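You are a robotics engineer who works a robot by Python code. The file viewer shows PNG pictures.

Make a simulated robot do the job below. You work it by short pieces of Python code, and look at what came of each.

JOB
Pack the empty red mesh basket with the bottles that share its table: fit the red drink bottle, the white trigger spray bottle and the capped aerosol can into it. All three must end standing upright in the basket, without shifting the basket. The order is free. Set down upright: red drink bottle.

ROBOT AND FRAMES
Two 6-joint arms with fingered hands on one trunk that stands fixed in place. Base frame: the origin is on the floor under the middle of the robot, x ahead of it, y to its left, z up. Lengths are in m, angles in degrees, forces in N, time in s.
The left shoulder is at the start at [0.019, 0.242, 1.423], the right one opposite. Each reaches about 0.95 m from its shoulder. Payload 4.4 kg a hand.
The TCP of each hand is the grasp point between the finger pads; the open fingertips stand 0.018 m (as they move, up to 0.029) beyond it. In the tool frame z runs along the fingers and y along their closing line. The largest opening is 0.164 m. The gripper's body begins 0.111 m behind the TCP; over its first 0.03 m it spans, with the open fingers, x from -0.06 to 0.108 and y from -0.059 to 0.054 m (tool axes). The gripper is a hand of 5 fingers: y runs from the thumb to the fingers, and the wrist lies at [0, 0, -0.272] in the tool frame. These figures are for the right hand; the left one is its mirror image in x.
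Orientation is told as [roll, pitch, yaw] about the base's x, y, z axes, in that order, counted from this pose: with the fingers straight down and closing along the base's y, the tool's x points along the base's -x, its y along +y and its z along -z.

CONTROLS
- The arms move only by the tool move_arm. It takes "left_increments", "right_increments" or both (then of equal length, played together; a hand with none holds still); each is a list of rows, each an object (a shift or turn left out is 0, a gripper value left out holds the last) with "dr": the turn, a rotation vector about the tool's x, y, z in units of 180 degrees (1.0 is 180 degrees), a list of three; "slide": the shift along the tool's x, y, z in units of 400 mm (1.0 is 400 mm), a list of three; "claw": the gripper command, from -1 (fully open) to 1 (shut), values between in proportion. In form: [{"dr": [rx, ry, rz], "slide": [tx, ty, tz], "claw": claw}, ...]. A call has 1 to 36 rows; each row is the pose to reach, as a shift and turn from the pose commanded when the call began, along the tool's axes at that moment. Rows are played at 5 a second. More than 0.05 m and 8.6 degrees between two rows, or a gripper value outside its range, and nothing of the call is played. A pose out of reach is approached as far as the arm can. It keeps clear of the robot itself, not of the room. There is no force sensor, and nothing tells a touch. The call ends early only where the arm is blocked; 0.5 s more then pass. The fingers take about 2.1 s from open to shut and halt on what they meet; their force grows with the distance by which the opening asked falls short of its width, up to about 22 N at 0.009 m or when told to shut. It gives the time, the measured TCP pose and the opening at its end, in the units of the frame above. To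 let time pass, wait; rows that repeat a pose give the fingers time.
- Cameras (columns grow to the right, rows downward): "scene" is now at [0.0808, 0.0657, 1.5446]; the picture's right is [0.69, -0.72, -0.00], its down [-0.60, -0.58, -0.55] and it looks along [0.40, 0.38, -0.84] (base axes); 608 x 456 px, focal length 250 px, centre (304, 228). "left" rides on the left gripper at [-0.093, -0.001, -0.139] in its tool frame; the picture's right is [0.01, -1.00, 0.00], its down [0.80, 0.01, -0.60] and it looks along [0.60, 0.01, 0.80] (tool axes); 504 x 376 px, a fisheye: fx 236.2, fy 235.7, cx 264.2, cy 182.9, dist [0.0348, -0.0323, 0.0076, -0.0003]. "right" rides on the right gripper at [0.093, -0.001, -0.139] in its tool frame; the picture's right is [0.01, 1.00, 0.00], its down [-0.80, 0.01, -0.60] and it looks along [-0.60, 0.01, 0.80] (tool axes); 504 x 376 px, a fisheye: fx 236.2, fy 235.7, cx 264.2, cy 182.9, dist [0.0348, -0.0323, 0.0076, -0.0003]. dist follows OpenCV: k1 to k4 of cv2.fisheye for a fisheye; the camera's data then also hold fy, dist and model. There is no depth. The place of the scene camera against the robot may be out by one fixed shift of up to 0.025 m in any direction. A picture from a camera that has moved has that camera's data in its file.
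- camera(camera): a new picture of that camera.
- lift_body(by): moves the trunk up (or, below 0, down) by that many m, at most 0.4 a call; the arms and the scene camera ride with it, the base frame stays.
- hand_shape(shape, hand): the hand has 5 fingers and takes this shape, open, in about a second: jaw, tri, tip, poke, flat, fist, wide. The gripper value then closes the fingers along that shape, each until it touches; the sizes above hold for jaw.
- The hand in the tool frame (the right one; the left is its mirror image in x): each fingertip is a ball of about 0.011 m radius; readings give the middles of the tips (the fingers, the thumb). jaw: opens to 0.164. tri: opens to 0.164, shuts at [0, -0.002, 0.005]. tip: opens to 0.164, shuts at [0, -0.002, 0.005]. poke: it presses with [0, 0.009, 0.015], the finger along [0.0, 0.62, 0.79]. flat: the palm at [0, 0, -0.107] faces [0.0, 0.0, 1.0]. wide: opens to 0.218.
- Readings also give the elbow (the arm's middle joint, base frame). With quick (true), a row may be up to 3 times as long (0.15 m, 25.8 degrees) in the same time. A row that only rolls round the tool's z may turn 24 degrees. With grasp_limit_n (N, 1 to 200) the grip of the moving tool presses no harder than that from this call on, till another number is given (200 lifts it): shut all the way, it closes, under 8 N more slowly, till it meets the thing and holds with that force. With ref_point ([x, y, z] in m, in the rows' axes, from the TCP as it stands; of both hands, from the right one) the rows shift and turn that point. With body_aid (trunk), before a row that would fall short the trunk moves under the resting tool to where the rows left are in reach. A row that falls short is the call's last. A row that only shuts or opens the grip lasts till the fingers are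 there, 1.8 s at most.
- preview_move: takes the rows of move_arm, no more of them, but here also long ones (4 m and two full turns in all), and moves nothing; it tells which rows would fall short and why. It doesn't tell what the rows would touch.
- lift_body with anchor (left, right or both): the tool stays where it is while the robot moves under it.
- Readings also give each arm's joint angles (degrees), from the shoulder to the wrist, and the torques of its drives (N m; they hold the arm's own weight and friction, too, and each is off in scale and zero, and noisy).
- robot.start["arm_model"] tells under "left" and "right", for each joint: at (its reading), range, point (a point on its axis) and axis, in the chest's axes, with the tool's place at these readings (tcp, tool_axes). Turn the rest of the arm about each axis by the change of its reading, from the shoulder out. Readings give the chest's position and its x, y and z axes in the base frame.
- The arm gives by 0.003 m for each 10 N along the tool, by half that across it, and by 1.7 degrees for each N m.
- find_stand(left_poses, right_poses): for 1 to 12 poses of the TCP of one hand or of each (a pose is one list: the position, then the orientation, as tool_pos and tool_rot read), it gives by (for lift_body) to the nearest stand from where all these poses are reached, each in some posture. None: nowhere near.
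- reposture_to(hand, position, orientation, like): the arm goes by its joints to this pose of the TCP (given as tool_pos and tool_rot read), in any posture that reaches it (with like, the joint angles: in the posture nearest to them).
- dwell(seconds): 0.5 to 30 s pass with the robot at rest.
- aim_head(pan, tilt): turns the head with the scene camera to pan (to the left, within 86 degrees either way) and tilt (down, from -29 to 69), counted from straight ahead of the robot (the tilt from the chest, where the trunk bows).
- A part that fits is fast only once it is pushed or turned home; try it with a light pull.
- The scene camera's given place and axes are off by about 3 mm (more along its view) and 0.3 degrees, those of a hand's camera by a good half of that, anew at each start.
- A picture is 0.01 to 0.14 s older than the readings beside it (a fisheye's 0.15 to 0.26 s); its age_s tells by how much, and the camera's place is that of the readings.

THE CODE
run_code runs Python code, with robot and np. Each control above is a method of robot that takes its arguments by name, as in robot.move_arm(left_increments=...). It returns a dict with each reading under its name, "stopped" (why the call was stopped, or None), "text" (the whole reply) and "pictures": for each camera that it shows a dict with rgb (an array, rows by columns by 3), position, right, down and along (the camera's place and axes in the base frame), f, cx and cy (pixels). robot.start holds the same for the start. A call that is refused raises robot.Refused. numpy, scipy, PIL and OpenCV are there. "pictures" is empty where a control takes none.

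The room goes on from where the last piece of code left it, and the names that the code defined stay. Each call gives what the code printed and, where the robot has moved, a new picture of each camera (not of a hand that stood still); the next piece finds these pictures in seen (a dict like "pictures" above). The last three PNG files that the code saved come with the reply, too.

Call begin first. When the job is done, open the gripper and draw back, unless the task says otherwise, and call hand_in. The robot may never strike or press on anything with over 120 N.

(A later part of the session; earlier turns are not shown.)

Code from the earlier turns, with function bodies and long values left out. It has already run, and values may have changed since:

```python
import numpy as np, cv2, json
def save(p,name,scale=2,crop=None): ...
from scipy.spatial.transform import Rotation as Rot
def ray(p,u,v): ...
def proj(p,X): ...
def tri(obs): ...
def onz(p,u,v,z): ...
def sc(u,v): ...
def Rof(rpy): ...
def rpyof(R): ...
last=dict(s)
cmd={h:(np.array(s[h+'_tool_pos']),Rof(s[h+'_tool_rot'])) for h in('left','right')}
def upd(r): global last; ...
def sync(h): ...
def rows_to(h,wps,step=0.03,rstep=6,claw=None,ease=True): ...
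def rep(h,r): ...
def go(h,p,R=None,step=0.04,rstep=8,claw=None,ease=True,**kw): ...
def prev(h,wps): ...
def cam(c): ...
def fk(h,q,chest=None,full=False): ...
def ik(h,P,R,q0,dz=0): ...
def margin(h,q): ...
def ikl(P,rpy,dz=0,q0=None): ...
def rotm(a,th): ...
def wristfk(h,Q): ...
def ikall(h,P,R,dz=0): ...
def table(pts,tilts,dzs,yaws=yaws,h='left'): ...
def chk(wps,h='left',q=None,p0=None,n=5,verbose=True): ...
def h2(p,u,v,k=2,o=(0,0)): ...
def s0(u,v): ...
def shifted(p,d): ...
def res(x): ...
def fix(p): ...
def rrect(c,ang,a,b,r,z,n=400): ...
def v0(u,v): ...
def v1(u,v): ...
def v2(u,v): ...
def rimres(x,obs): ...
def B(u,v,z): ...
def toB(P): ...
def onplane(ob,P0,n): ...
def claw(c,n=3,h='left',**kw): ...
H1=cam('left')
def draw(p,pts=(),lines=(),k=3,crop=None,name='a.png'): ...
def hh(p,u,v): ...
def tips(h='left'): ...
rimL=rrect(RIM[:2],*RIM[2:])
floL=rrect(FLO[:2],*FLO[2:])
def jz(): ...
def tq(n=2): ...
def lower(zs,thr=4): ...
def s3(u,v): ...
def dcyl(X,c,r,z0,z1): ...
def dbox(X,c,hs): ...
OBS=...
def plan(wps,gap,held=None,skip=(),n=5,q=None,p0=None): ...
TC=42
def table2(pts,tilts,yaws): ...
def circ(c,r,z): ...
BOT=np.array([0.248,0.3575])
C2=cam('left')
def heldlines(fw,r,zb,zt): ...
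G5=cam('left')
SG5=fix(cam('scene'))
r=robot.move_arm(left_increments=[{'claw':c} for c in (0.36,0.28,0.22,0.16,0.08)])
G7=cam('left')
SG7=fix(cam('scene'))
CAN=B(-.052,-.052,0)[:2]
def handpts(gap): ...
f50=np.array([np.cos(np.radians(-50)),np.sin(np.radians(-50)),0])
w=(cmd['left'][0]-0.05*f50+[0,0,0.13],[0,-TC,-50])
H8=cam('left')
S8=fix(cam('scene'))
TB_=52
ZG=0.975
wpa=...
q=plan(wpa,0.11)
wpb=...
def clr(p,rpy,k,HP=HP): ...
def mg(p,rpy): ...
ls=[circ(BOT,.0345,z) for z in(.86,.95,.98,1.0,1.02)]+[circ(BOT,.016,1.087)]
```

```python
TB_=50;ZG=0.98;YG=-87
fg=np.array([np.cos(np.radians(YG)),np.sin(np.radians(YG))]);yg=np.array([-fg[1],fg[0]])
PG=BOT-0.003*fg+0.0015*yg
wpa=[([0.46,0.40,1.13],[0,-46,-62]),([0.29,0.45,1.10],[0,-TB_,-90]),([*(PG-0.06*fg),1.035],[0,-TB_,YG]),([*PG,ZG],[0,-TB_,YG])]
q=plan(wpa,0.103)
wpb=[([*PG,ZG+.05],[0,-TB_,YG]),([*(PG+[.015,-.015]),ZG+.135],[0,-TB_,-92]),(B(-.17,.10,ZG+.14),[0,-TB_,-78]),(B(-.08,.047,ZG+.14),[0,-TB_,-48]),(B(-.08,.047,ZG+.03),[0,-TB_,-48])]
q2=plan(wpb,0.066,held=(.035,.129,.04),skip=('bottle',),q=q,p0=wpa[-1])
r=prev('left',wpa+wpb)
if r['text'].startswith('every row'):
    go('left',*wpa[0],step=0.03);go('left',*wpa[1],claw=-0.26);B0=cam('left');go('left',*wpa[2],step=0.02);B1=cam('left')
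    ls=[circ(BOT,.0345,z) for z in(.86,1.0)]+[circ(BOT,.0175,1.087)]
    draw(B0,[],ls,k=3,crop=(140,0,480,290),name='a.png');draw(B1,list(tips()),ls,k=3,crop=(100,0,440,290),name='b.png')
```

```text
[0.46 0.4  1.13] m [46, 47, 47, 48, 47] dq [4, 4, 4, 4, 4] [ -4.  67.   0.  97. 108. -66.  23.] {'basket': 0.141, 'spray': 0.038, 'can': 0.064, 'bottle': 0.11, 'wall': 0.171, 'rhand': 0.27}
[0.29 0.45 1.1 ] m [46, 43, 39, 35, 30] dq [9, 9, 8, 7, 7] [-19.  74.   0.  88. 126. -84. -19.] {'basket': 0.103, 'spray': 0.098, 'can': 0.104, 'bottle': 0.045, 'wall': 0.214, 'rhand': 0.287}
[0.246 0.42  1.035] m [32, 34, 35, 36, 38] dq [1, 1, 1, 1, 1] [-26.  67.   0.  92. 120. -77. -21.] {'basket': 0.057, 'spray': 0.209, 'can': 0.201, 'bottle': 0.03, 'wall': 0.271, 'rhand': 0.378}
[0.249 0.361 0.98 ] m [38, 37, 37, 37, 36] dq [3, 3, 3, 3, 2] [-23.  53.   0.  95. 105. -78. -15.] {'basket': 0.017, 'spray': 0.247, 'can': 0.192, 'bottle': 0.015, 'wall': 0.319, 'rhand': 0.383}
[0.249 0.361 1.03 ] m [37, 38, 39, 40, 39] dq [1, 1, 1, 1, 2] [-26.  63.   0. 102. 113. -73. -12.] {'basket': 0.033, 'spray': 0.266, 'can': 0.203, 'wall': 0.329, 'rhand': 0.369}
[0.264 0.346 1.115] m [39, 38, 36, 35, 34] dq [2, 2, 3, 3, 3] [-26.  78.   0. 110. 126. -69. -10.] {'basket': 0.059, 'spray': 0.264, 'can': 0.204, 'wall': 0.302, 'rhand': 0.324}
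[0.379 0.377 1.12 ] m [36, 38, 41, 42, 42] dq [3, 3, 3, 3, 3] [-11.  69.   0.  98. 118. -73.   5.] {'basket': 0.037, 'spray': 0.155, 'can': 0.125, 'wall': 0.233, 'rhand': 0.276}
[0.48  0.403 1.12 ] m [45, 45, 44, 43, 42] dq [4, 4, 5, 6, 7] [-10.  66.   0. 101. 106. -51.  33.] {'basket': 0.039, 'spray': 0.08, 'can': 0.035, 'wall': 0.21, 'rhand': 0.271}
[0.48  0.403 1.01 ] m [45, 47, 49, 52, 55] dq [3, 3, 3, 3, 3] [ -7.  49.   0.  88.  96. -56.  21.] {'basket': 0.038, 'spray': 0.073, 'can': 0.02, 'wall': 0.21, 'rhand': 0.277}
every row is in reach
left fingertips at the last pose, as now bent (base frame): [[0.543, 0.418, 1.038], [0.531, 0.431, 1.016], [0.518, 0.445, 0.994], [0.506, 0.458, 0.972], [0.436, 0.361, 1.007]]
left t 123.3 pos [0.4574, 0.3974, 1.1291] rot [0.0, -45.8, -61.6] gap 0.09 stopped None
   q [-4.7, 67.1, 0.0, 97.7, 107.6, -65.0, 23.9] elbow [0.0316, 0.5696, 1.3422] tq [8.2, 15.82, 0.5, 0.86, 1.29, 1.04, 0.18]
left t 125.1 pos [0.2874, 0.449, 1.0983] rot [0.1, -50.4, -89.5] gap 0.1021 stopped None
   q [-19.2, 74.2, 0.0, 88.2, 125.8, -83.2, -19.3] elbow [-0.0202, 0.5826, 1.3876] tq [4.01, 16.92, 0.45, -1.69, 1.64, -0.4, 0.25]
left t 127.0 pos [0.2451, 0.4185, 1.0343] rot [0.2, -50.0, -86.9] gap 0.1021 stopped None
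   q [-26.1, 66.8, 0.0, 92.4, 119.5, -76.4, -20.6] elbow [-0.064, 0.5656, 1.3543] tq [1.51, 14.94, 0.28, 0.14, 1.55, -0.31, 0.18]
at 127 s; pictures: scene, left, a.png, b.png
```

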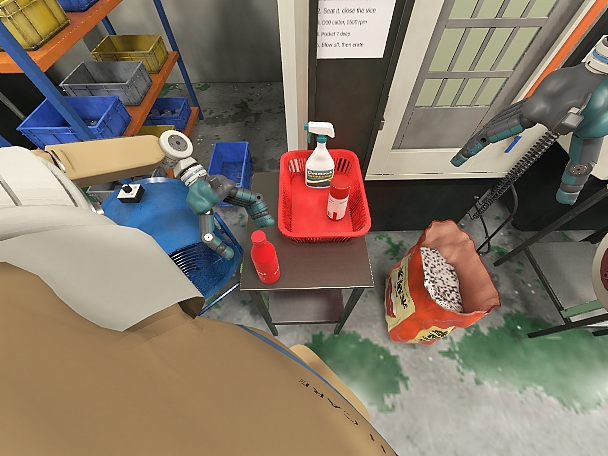

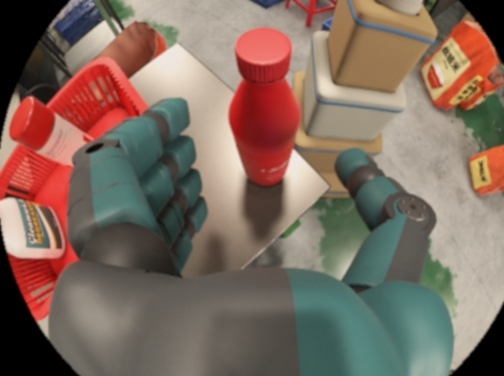

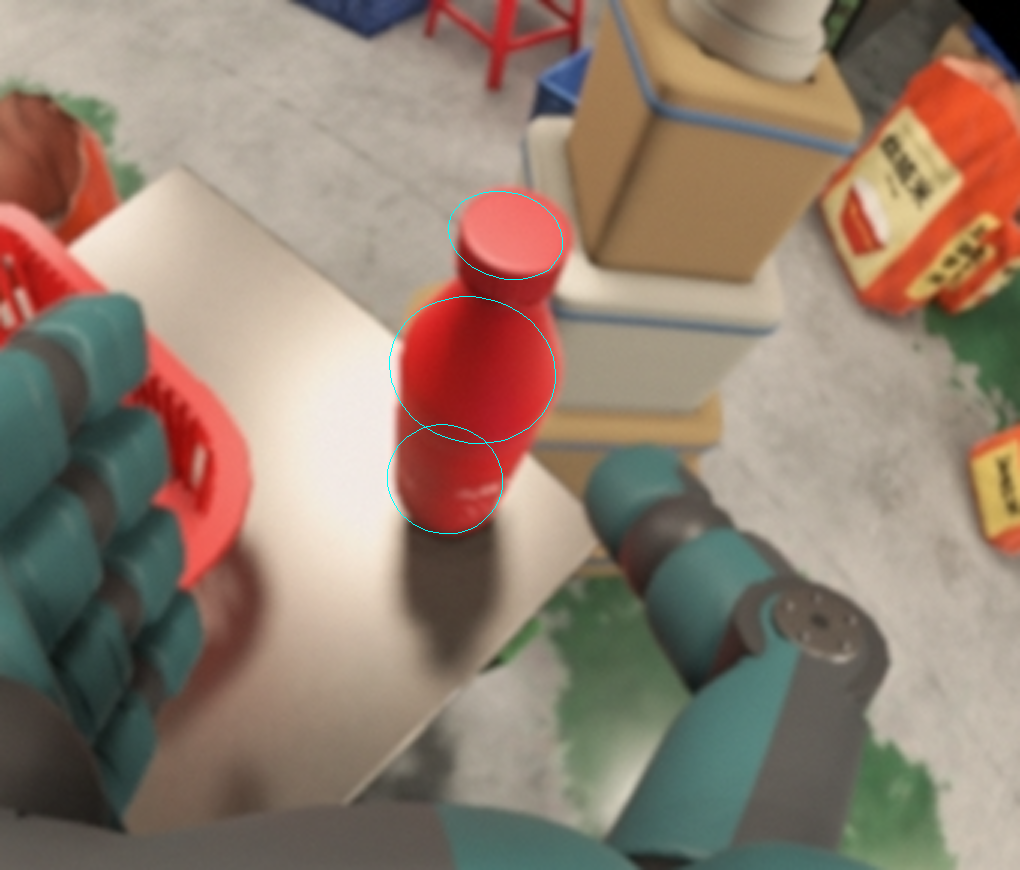

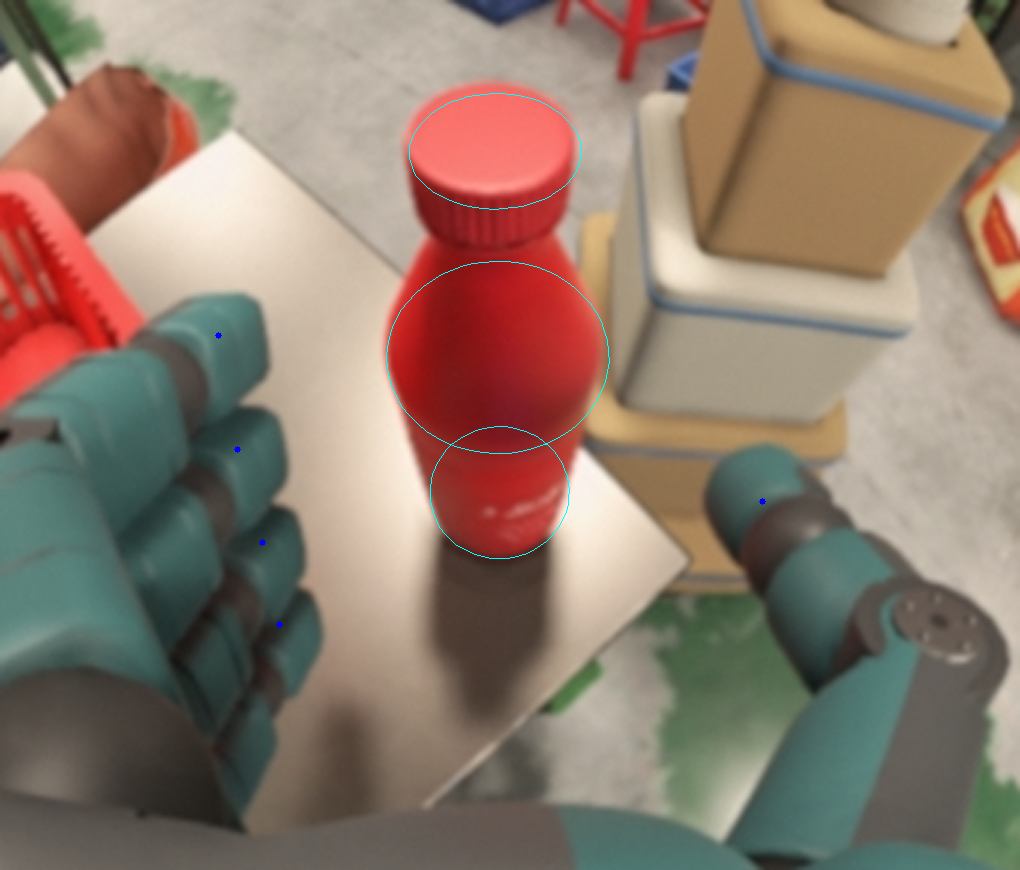

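```python
BOT=np.array([0.248,0.356])
PG=BOT-0.003*fg+0.0015*yg+[0.001,0.0015]
go('left',[*PG,ZG+.001],[0,-TB_,YG],step=0.015);B2=cam('left');SB2=fix(cam('scene'))
ls=[circ(BOT,.034,z) for z in(.98,1.0)]+[circ(BOT,.0175,1.089)]
draw(B2,list(tips()),ls,k=3,crop=(100,0,440,290),name='a.png');draw(SB2,list(tips()),[],k=7,crop=(190,170,320,300),name='b.png')
print((np.r_[BOT,ZG]-last['left_tool_pos'])@Rof(last['left_tool_rot']))
```

```text
left t 129.3 pos [0.2496, 0.3597, 0.9815] rot [0.2, -50.0, -86.9] gap 0.1021 stopped None
   q [-22.6, 53.2, 0.0, 94.5, 104.7, -77.6, -14.9] elbow [-0.0708, 0.5235, 1.2833] tq [1.3, 12.31, 0.22, 2.36, 1.55, -0.16, 0.33]
[-0.0012 -0.0018  0.0037]
at 129 s; pictures: scene, left, a.png, b.png
```

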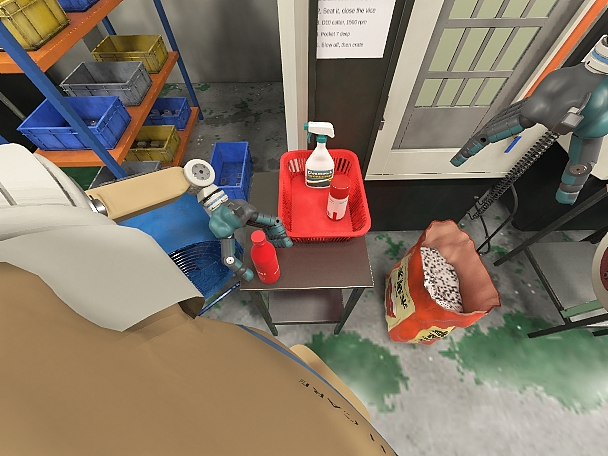

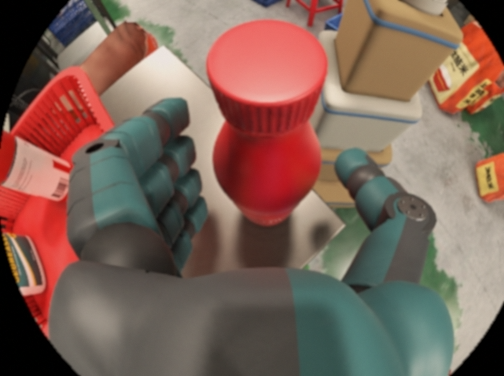

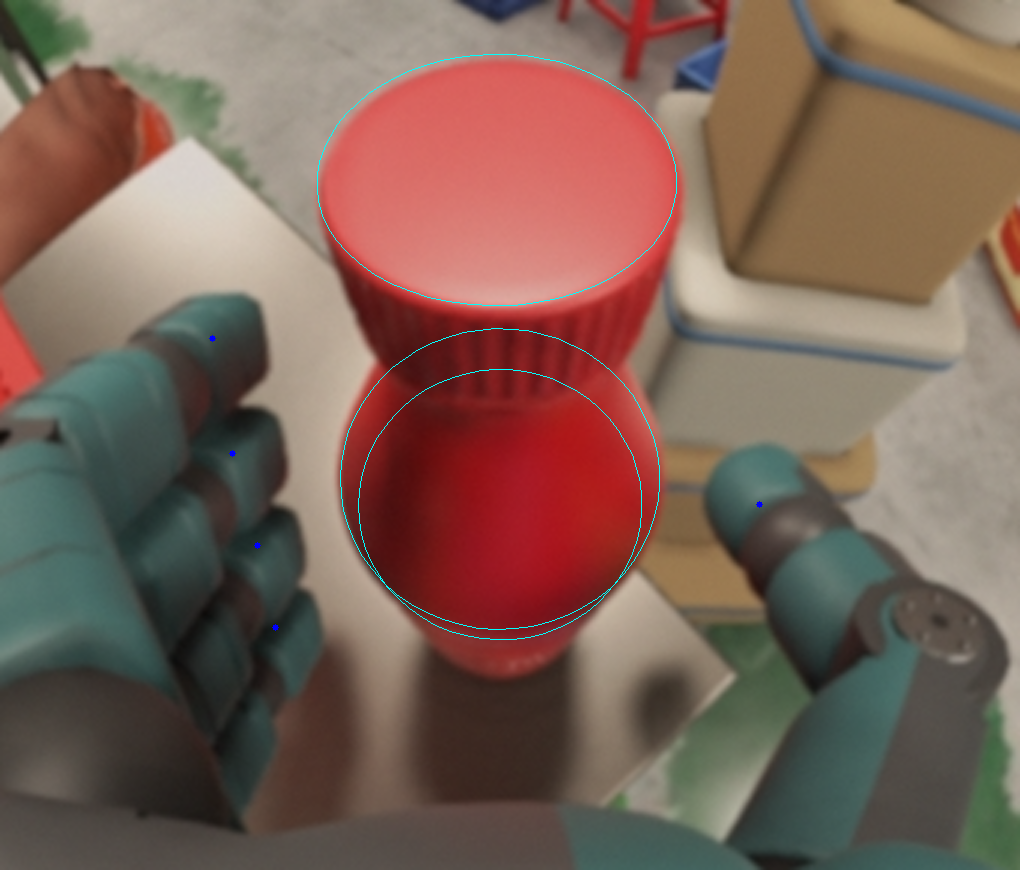

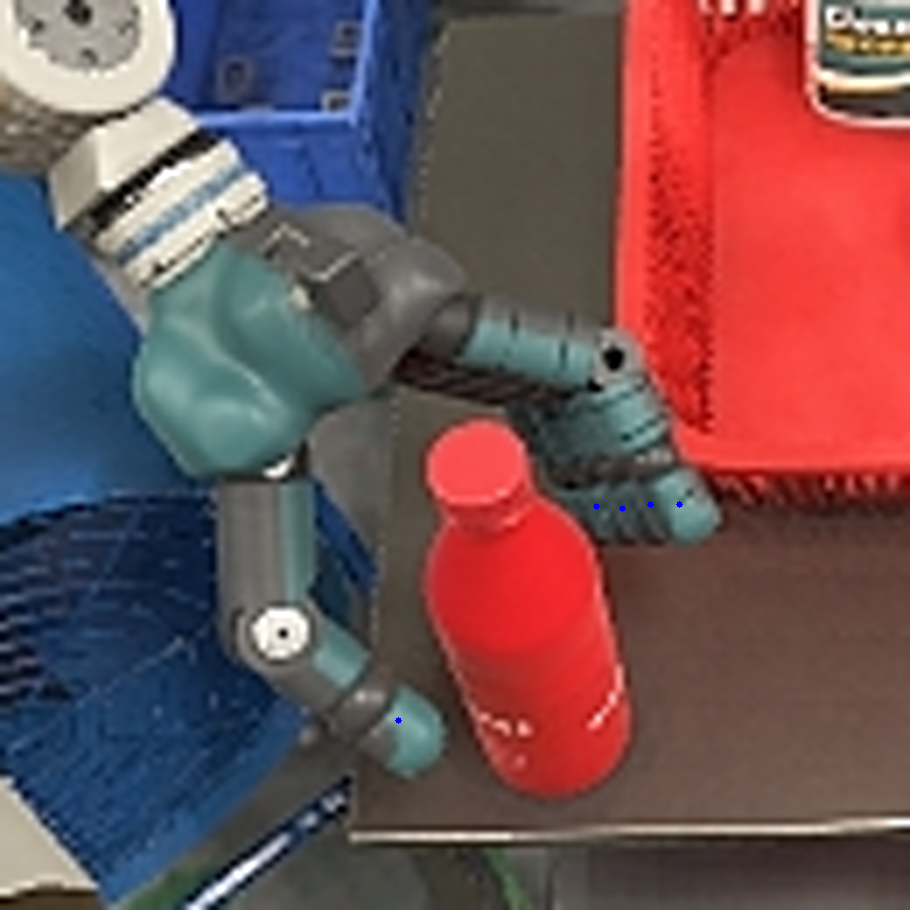

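```python
r=robot.move_arm(left_increments=[{'claw':c} for c in (-0.05,0.04,0.1,0.16,0.22,0.3,0.5,1,1)]);upd(r);rep('left',r);print(r['left_fingertips'])
G0=cam('left');SG0=fix(cam('scene'));Pg=np.array(last['left_tool_pos'])
go('left',[*PG,ZG+.026],[0,-TB_,YG],step=0.01);print(last['left_fingertips'])
G1=cam('left');SG1=fix(cam('scene'))
save(np.hstack([G0['rgb'][0:270,150:390],G1['rgb'][0:270,150:390]]),'a.png',2.5)
save(np.hstack([SG0['rgb'][190:300,210:300],SG1['rgb'][190:300,210:300]]),'b.png',6)
```

```text
left t 132.8 pos [0.2497, 0.3597, 0.9815] rot [0.5, -50.1, -87.2] gap 0.0592 stopped None
   q [-22.6, 53.2, 0.0, 94.6, 104.7, -77.5, -15.0] elbow [-0.0708, 0.5235, 1.2833] tq [0.87, 13.45, -0.37, 2.67, 1.68, -0.18, 0.15]
[[-0.0432, 0.0429, 0.0055], [-0.0139, 0.0429, 0.0065], [0.0141, 0.0431, 0.0054], [0.0429, 0.0434, 0.0062], [0.0004, -0.0414, 0.0009]]
left t 134.0 pos [0.2504, 0.3586, 1.0069] rot [0.2, -50.0, -86.9] gap 0.0596 stopped None
   q [-24.6, 57.5, 0.0, 98.7, 108.3, -75.2, -12.8] elbow [-0.0734, 0.5381, 1.3107] tq [1.92, 13.12, 0.13, 2.68, 2.56, -0.44, 0.3]
[[-0.0432, 0.0429, 0.0055], [-0.0139, 0.0429, 0.0065], [0.0141, 0.0431, 0.0054], [0.0429, 0.0434, 0.0062], [0.0004, -0.0414, 0.0009]]
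at 134 s; pictures: scene, left, a.png, b.png
```

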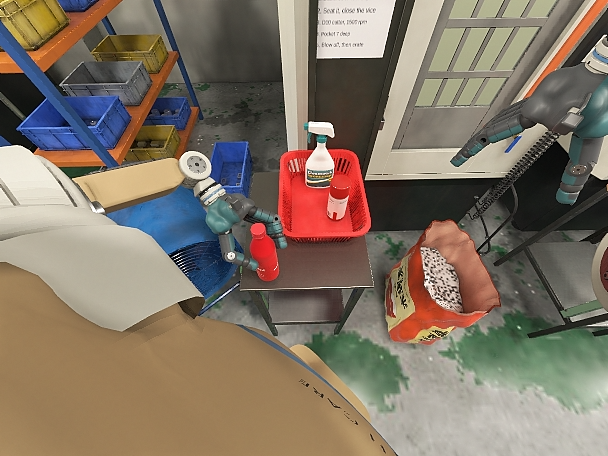

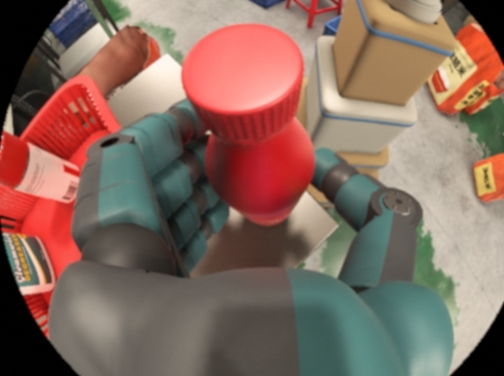

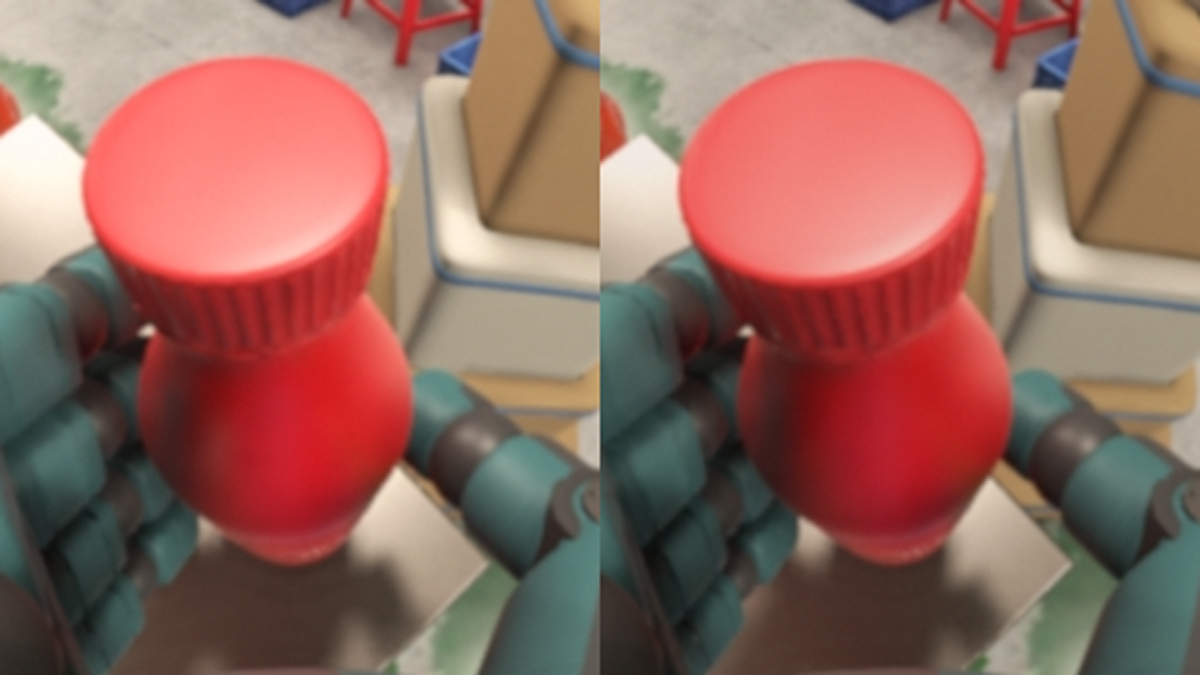

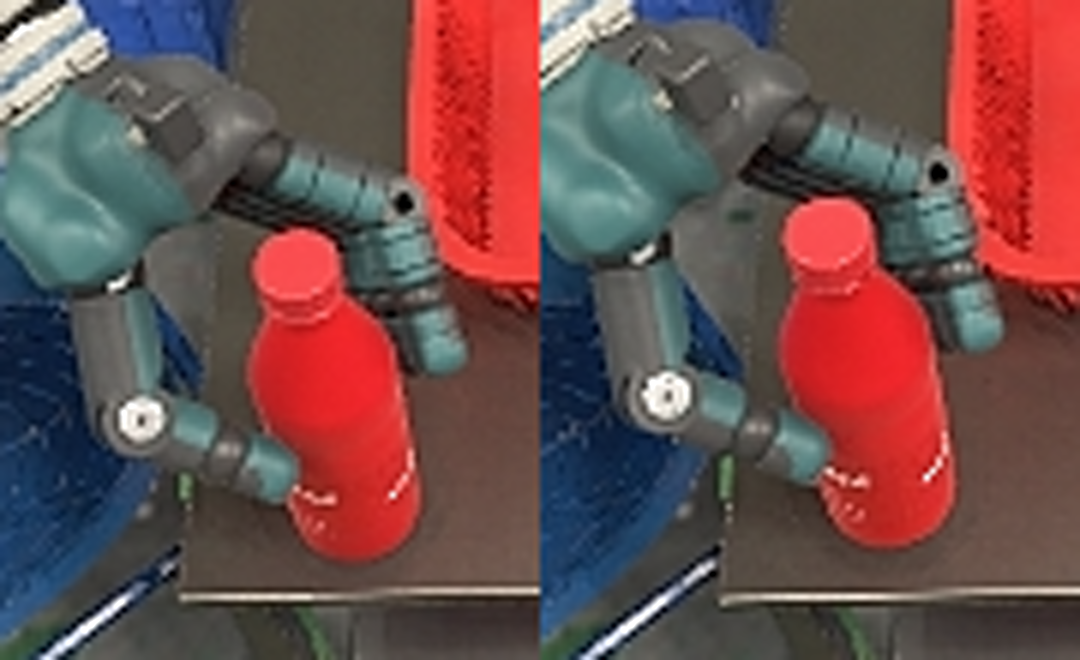

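```python
def RB(yaw,roll=1.7,tilt=50): return Rot.from_euler('z',yaw,degrees=True).as_matrix()@Rot.from_euler('x',roll,degrees=True).as_matrix()@Rof([0,-tilt,0])
wpb=[([*PG,ZG+.05],[0,-TB_,YG]),([*(PG+[.015,-.015]),ZG+.14],RB(-92)),(B(-.17,.10,ZG+.143),RB(-78)),(B(-.082,.048,ZG+.143),RB(-47)),(B(-.082,.048,ZG+.03),RB(-47))]
q2=plan(wpb,0.06,held=(.035,.131,.04),skip=('bottle',))
r=prev('left',wpb)
if r['text'].startswith('every row'):
    go('left',*wpb[0],step=0.015);go('left',*wpb[1],step=0.02)
    G2=cam('left');SG2=fix(cam('scene'))
    draw(SG2,[],heldlines(.003,.034,.125,.02),k=7,crop=(190,150,330,300),name='b.png')
```

```text
[0.25  0.361 1.03 ] m [39, 39, 40, 40, 40] dq [0, 0, 0, 0, 0] [-26.  62.   0. 101. 112. -74. -11.] {'basket': 0.045, 'spray': 0.267, 'can': 0.207, 'wall': 0.328, 'rhand': 0.369}
[0.265 0.346 1.12 ] m [40, 38, 36, 34, 33] dq [3, 3, 3, 3, 4] [-27.  80.   0. 111. 127. -67. -11.] {'basket': 0.058, 'spray': 0.264, 'can': 0.206, 'wall': 0.306, 'rhand': 0.325}
[0.379 0.377 1.123] m [35, 38, 40, 42, 44] dq [3, 3, 3, 3, 3] [-12.  69.   0.  99. 118. -71.   4.] {'basket': 0.039, 'spray': 0.156, 'can': 0.125, 'wall': 0.238, 'rhand': 0.277}
[0.478 0.403 1.123] m [44, 43, 42, 41, 40] dq [5, 5, 5, 7, 8] [-11.  67.   0. 103. 104. -48.  35.] {'basket': 0.04, 'spray': 0.086, 'can': 0.037, 'wall': 0.214, 'rhand': 0.271}
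[0.478 0.403 1.01 ] m [42, 45, 47, 50, 53] dq [4, 3, 3, 3, 3] [ -8.  49.   0.  90.  94. -54.  22.] {'basket': 0.036, 'spray': 0.079, 'can': 0.021, 'wall': 0.214, 'rhand': 0.276}
every row is in reach
left fingertips at the last pose, as now bent (base frame): [[0.53, 0.408, 1.039], [0.518, 0.422, 1.017], [0.506, 0.435, 0.996], [0.493, 0.449, 0.974], [0.448, 0.373, 1.007]]
left t 135.1 pos [0.2493, 0.3588, 1.0291] rot [0.0, -50.1, -86.5] gap 0.0596 stopped None
   q [-26.4, 62.1, 0.0, 101.8, 112.4, -72.7, -11.7] elbow [-0.0717, 0.5499, 1.3339] tq [2.54, 12.66, 0.66, 1.88, 2.64, -0.4, 0.21]
left t 136.8 pos [0.264, 0.3421, 1.12] rot [2.4, -50.3, -93.5] gap 0.0596 stopped None
   q [-28.2, 80.2, 0.0, 111.2, 127.5, -65.9, -11.9] elbow [-0.0375, 0.5909, 1.4313] tq [3.96, 13.11, -0.08, 0.42, 2.6, -0.12, 0.25]
at 137 s; pictures: scene, left, b.png
```

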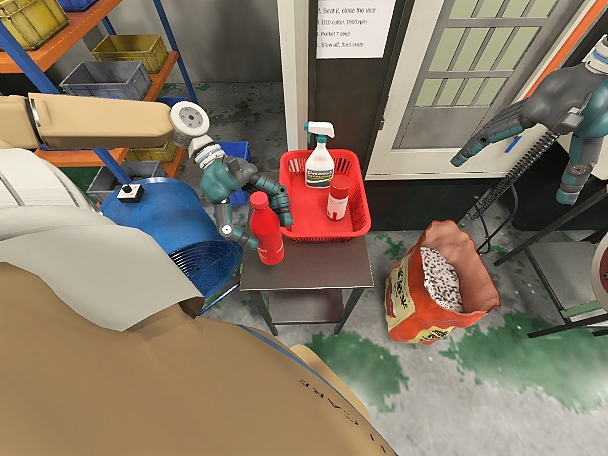

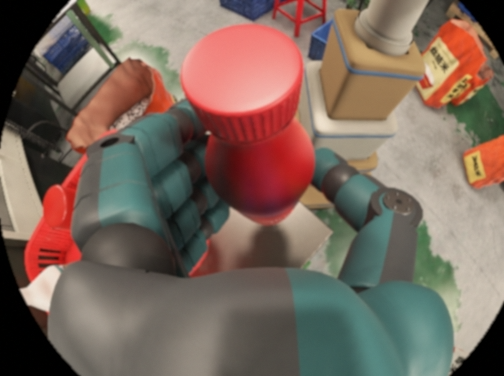

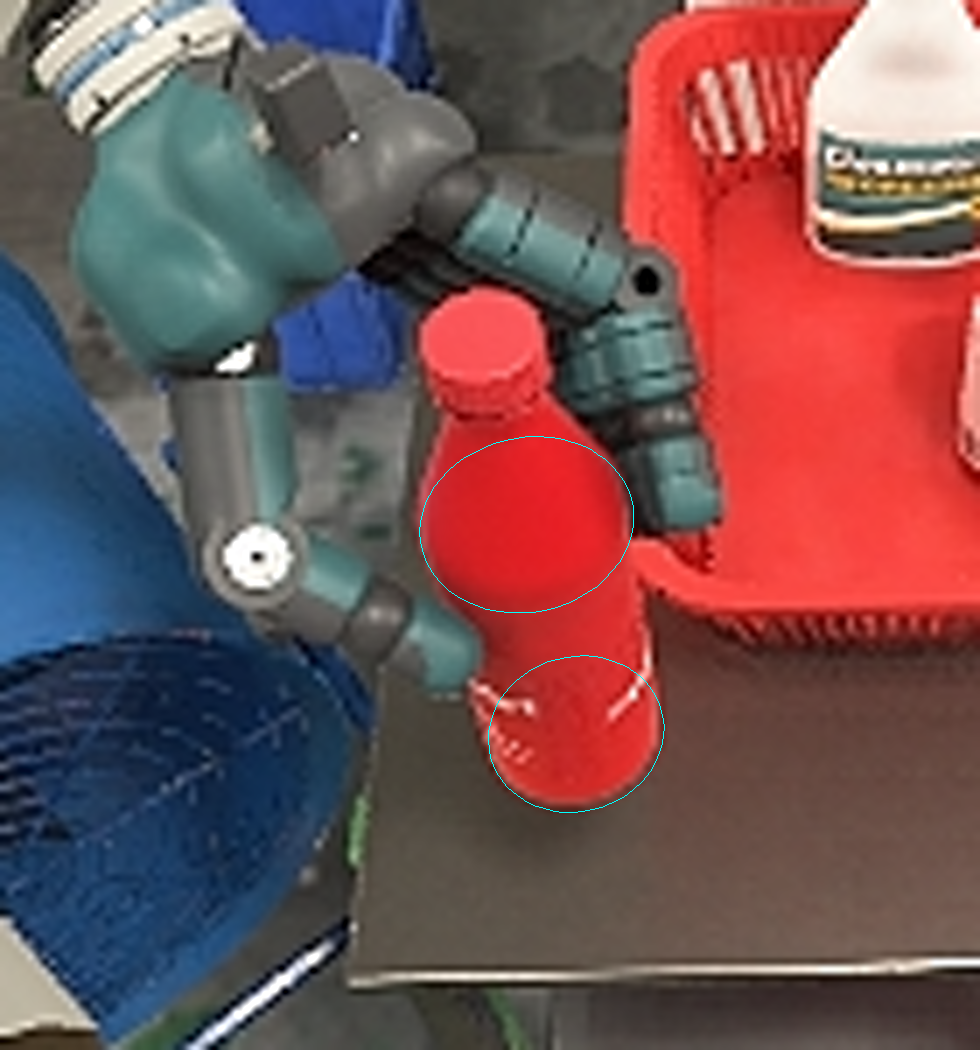

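```python
go('left',*wpb[2],step=0.025);go('left',*wpb[3],step=0.025,rstep=6);G3=cam('left')
go('left',*wpb[4],step=0.018)
G4=cam('left');SG4=fix(cam('scene'))
draw(SG4,[],heldlines(.003,.034,.125,.02)+[rimL,floL],k=6,crop=(250,100,400,260),name='b.png')
draw(G4,[],[rimL,floL],k=2,name='a.png')
```

```text
left t 138.7 pos [0.3789, 0.3787, 1.1223] rot [2.9, -50.1, -79.9] gap 0.0595 stopped None
   q [-12.4, 69.9, 0.0, 99.3, 119.2, -69.9, 2.9] elbow [0.0, 0.576, 1.3617] tq [8.33, 17.16, 0.31, 2.32, 2.72, 0.71, 0.25]
left t 140.7 pos [0.4778, 0.402, 1.1219] rot [2.5, -50.0, -48.8] gap 0.058 stopped None
   q [-11.9, 67.6, 0.0, 103.8, 104.3, -46.7, 34.1] elbow [0.0003, 0.5673, 1.3473] tq [8.84, 15.3, 0.27, 2.13, 1.32, 2.01, 0.31]
left t 143.0 pos [0.4773, 0.4023, 1.0096] rot [2.5, -50.1, -48.8] gap 0.058 stopped None
   q [-8.5, 49.5, 0.0, 90.4, 94.9, -52.9, 21.2] elbow [0.0028, 0.5096, 1.253] tq [9.68, 14.79, 0.02, 5.05, 1.8, 1.47, 0.25]
at 143 s; pictures: scene, left, b.png, a.png
```

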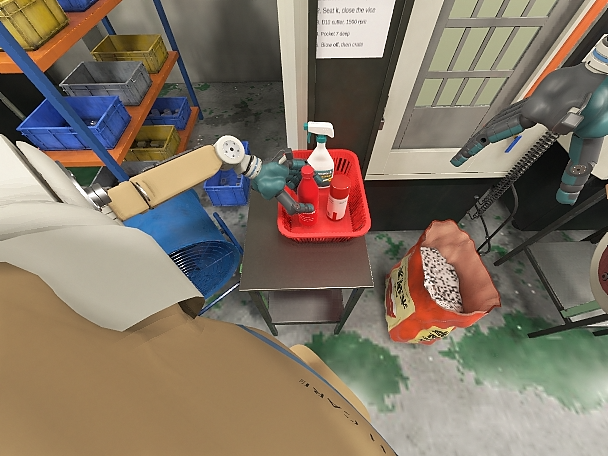

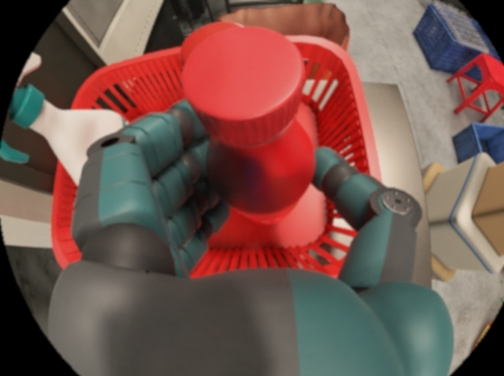

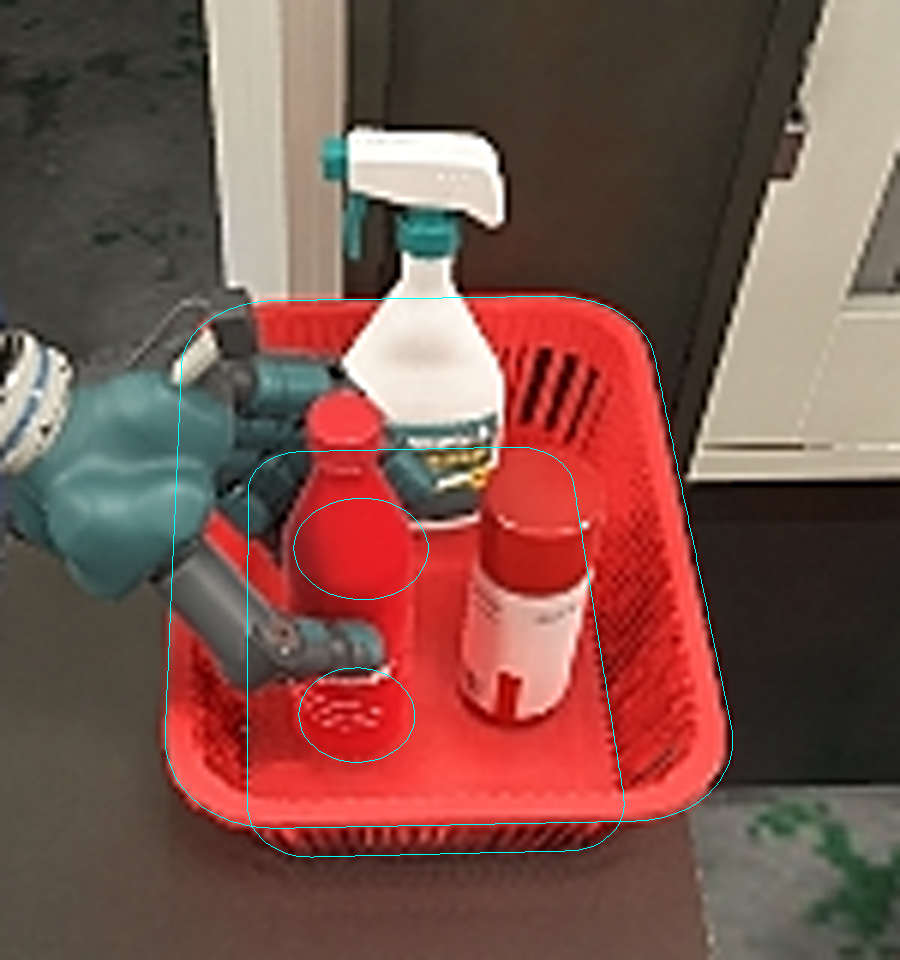

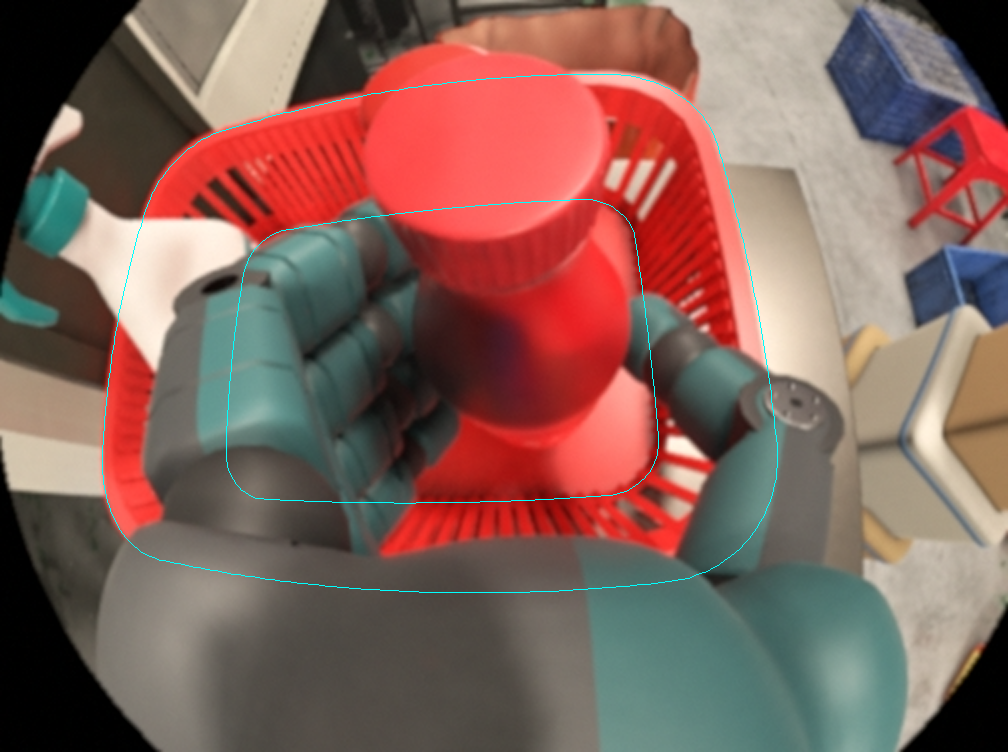

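```python
lower([0.998,0.994,0.991,0.989,0.9875,0.986,0.9845,0.983,0.9815],thr=3.5)
G5=cam('left');SG5=fix(cam('scene'))
save(np.hstack([G4['rgb'][0:270,150:390],G5['rgb'][0:270,150:390]]),'a.png',2.5)
save(np.hstack([SG4['rgb'][145:245,275:355],SG5['rgb'][145:245,275:355]]),'b.png',7)
```

```text
cmd z 0.9980 meas [0.4757, 0.4038, 0.9975] [2.6, -50.0, -48.9] gap 0.058 T [ 9.8 14.8 -0.1  5.6  2.   1.3  0.2] support -0.0 None
cmd z 0.9940 meas [0.4755, 0.4014, 0.9926] [2.6, -50.0, -48.9] gap 0.058 T [ 9.6 14.1 -0.1  5.   1.9  1.3  0.2] support 1.0 None
cmd z 0.9910 meas [0.4778, 0.4014, 0.9896] [2.7, -50.1, -48.9] gap 0.058 T [10.  14.1 -0.   5.5  1.9  1.3  0.2] support 0.1 None
cmd z 0.9890 meas [0.4767, 0.4014, 0.9881] [2.6, -50.1, -49.0] gap 0.058 T [ 9.6 14.7  0.2  5.1  1.9  1.3  0.2] support 0.7 None
cmd z 0.9875 meas [0.476, 0.4017, 0.9859] [2.6, -50.0, -48.9] gap 0.058 T [ 8.7 14.1 -0.   5.   1.8  1.2  0.2] support 2.2 None
cmd z 0.9860 meas [0.4777, 0.4022, 0.9864] [2.7, -50.1, -48.9] gap 0.058 T [ 7.  13.6  0.3  2.8  0.6  0.8  0.2] support 7.4 None
at 153 s; pictures: scene, left, a.png, b.png
```

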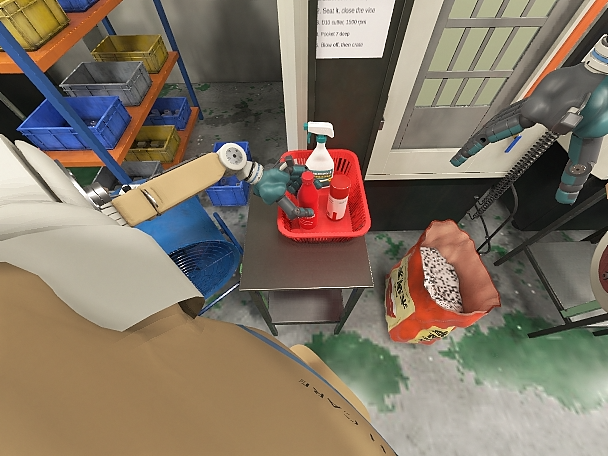

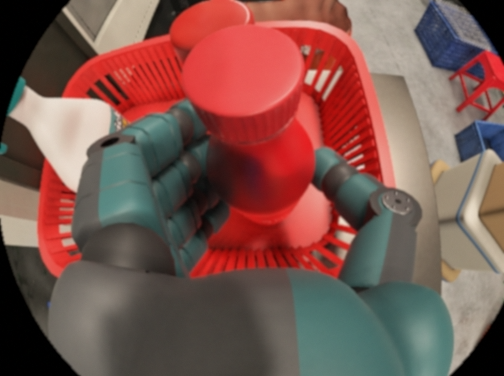

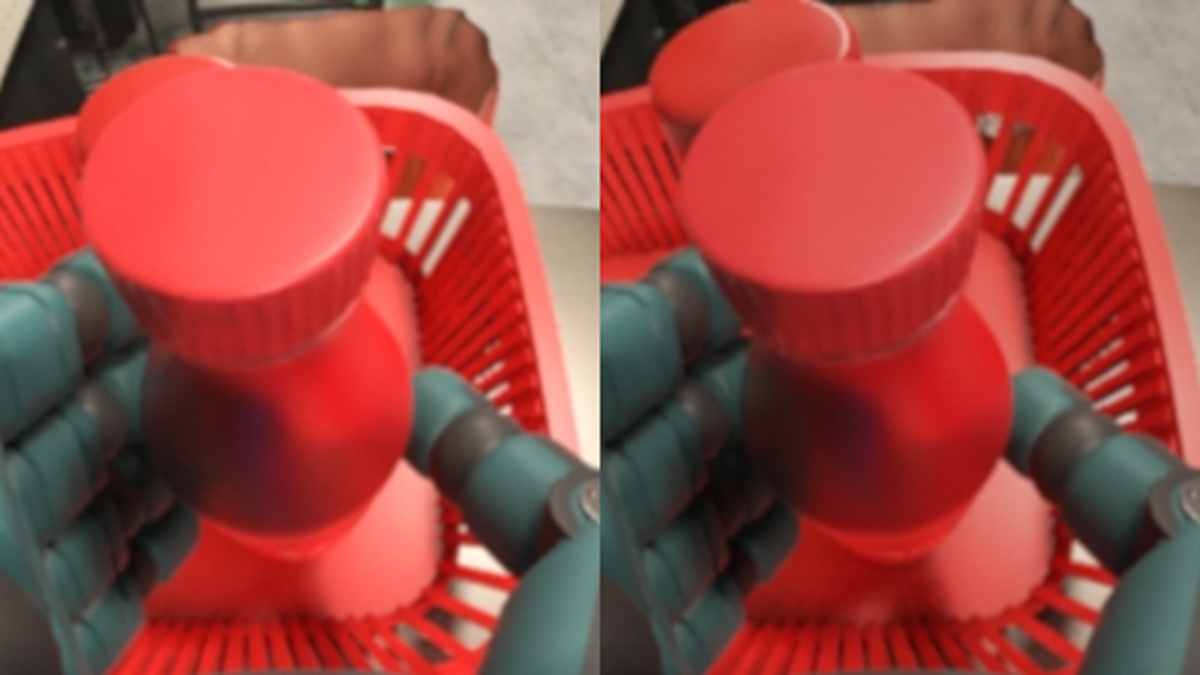

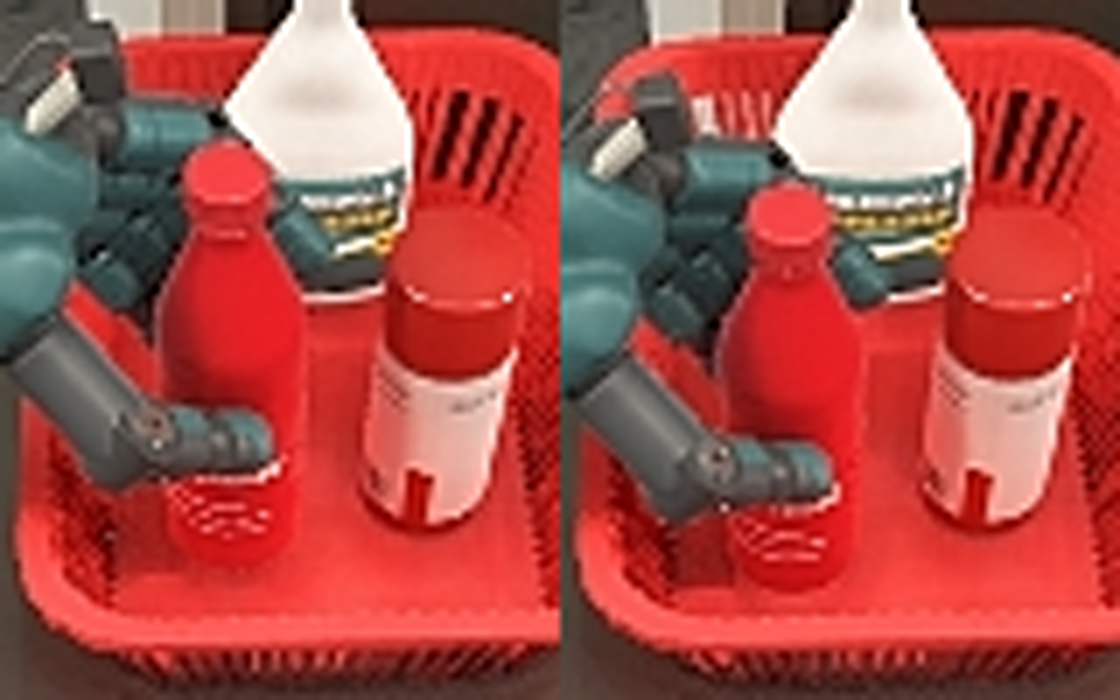

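```python
r=robot.move_arm(left_increments=[{'claw':c} for c in (0.36,0.28,0.22,0.16,0.1,0.04)]);upd(r);rep('left',r)
robot.dwell(seconds=0.7)
claw(-0.22);robot.dwell(seconds=0.7);G7=cam('left');SG7=fix(cam('scene'))
save(np.hstack([G5['rgb'][0:270,150:390],G7['rgb'][0:270,150:390]]),'a.png',2.5)
save(np.hstack([SG5['rgb'][145:245,275:355],SG7['rgb'][145:245,275:355]]),'b.png',7)
BOT=B(-.08,.046,0)[:2]
f47=np.array([np.cos(np.radians(-47)),np.sin(np.radians(-47)),0])
wpr=[(cmd['left'][0]-0.07*f47+[0,0,0.08],RB(-47)),(cmd['left'][0]-0.08*f47+[0,0,0.2],RB(-55,0,45))]
plan(wpr,0.1);prev('left',wpr)
```

```text
left t 155.5 pos [0.4745, 0.4017, 0.9857] rot [2.7, -50.1, -48.9] gap 0.0778 stopped None
   q [-7.5, 46.4, 0.0, 86.7, 93.8, -53.5, 17.7] elbow [0.0052, 0.4957, 1.2422] tq [7.56, 13.07, -0.51, 4.25, 1.17, 0.88, 0.28]
claw -0.22 gap 0.0991 stopped None tips [[-0.0432, 0.0607, 0.0071], [-0.0138, 0.0619, 0.0069], [0.0149, 0.0614, 0.0068], [0.0434, 0.061, 0.0072], [0.0, -0.0645, 0.0035]] pos [0.4745, 0.4018, 0.9857]
[0.43  0.454 1.066] m [55, 53, 51, 49, 47] dq [3, 3, 4, 4, 5] [-19.  67.   0.  95. 115. -47.  15.] {'basket': 0.033, 'spray': 0.073, 'can': 0.038, 'bottle': 0.011, 'wall': 0.202, 'rhand': 0.336}
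[0.424 0.461 1.186] m [44, 40, 34, 27, 18] dq [5, 5, 5, 6, 9] [-26.  97.   0. 100. 146. -46.   6.] {'basket': 0.09, 'spray': 0.089, 'can': 0.124, 'bottle': 0.048, 'wall': 0.195, 'rhand': 0.341}
every row is in reach
left fingertips at the last pose, as now bent (base frame): [[0.493, 0.467, 1.211], [0.481, 0.484, 1.19], [0.469, 0.5, 1.17], [0.457, 0.517, 1.15], [0.372, 0.421, 1.182]]
at 158 s; pictures: scene, left, a.png, b.png
```

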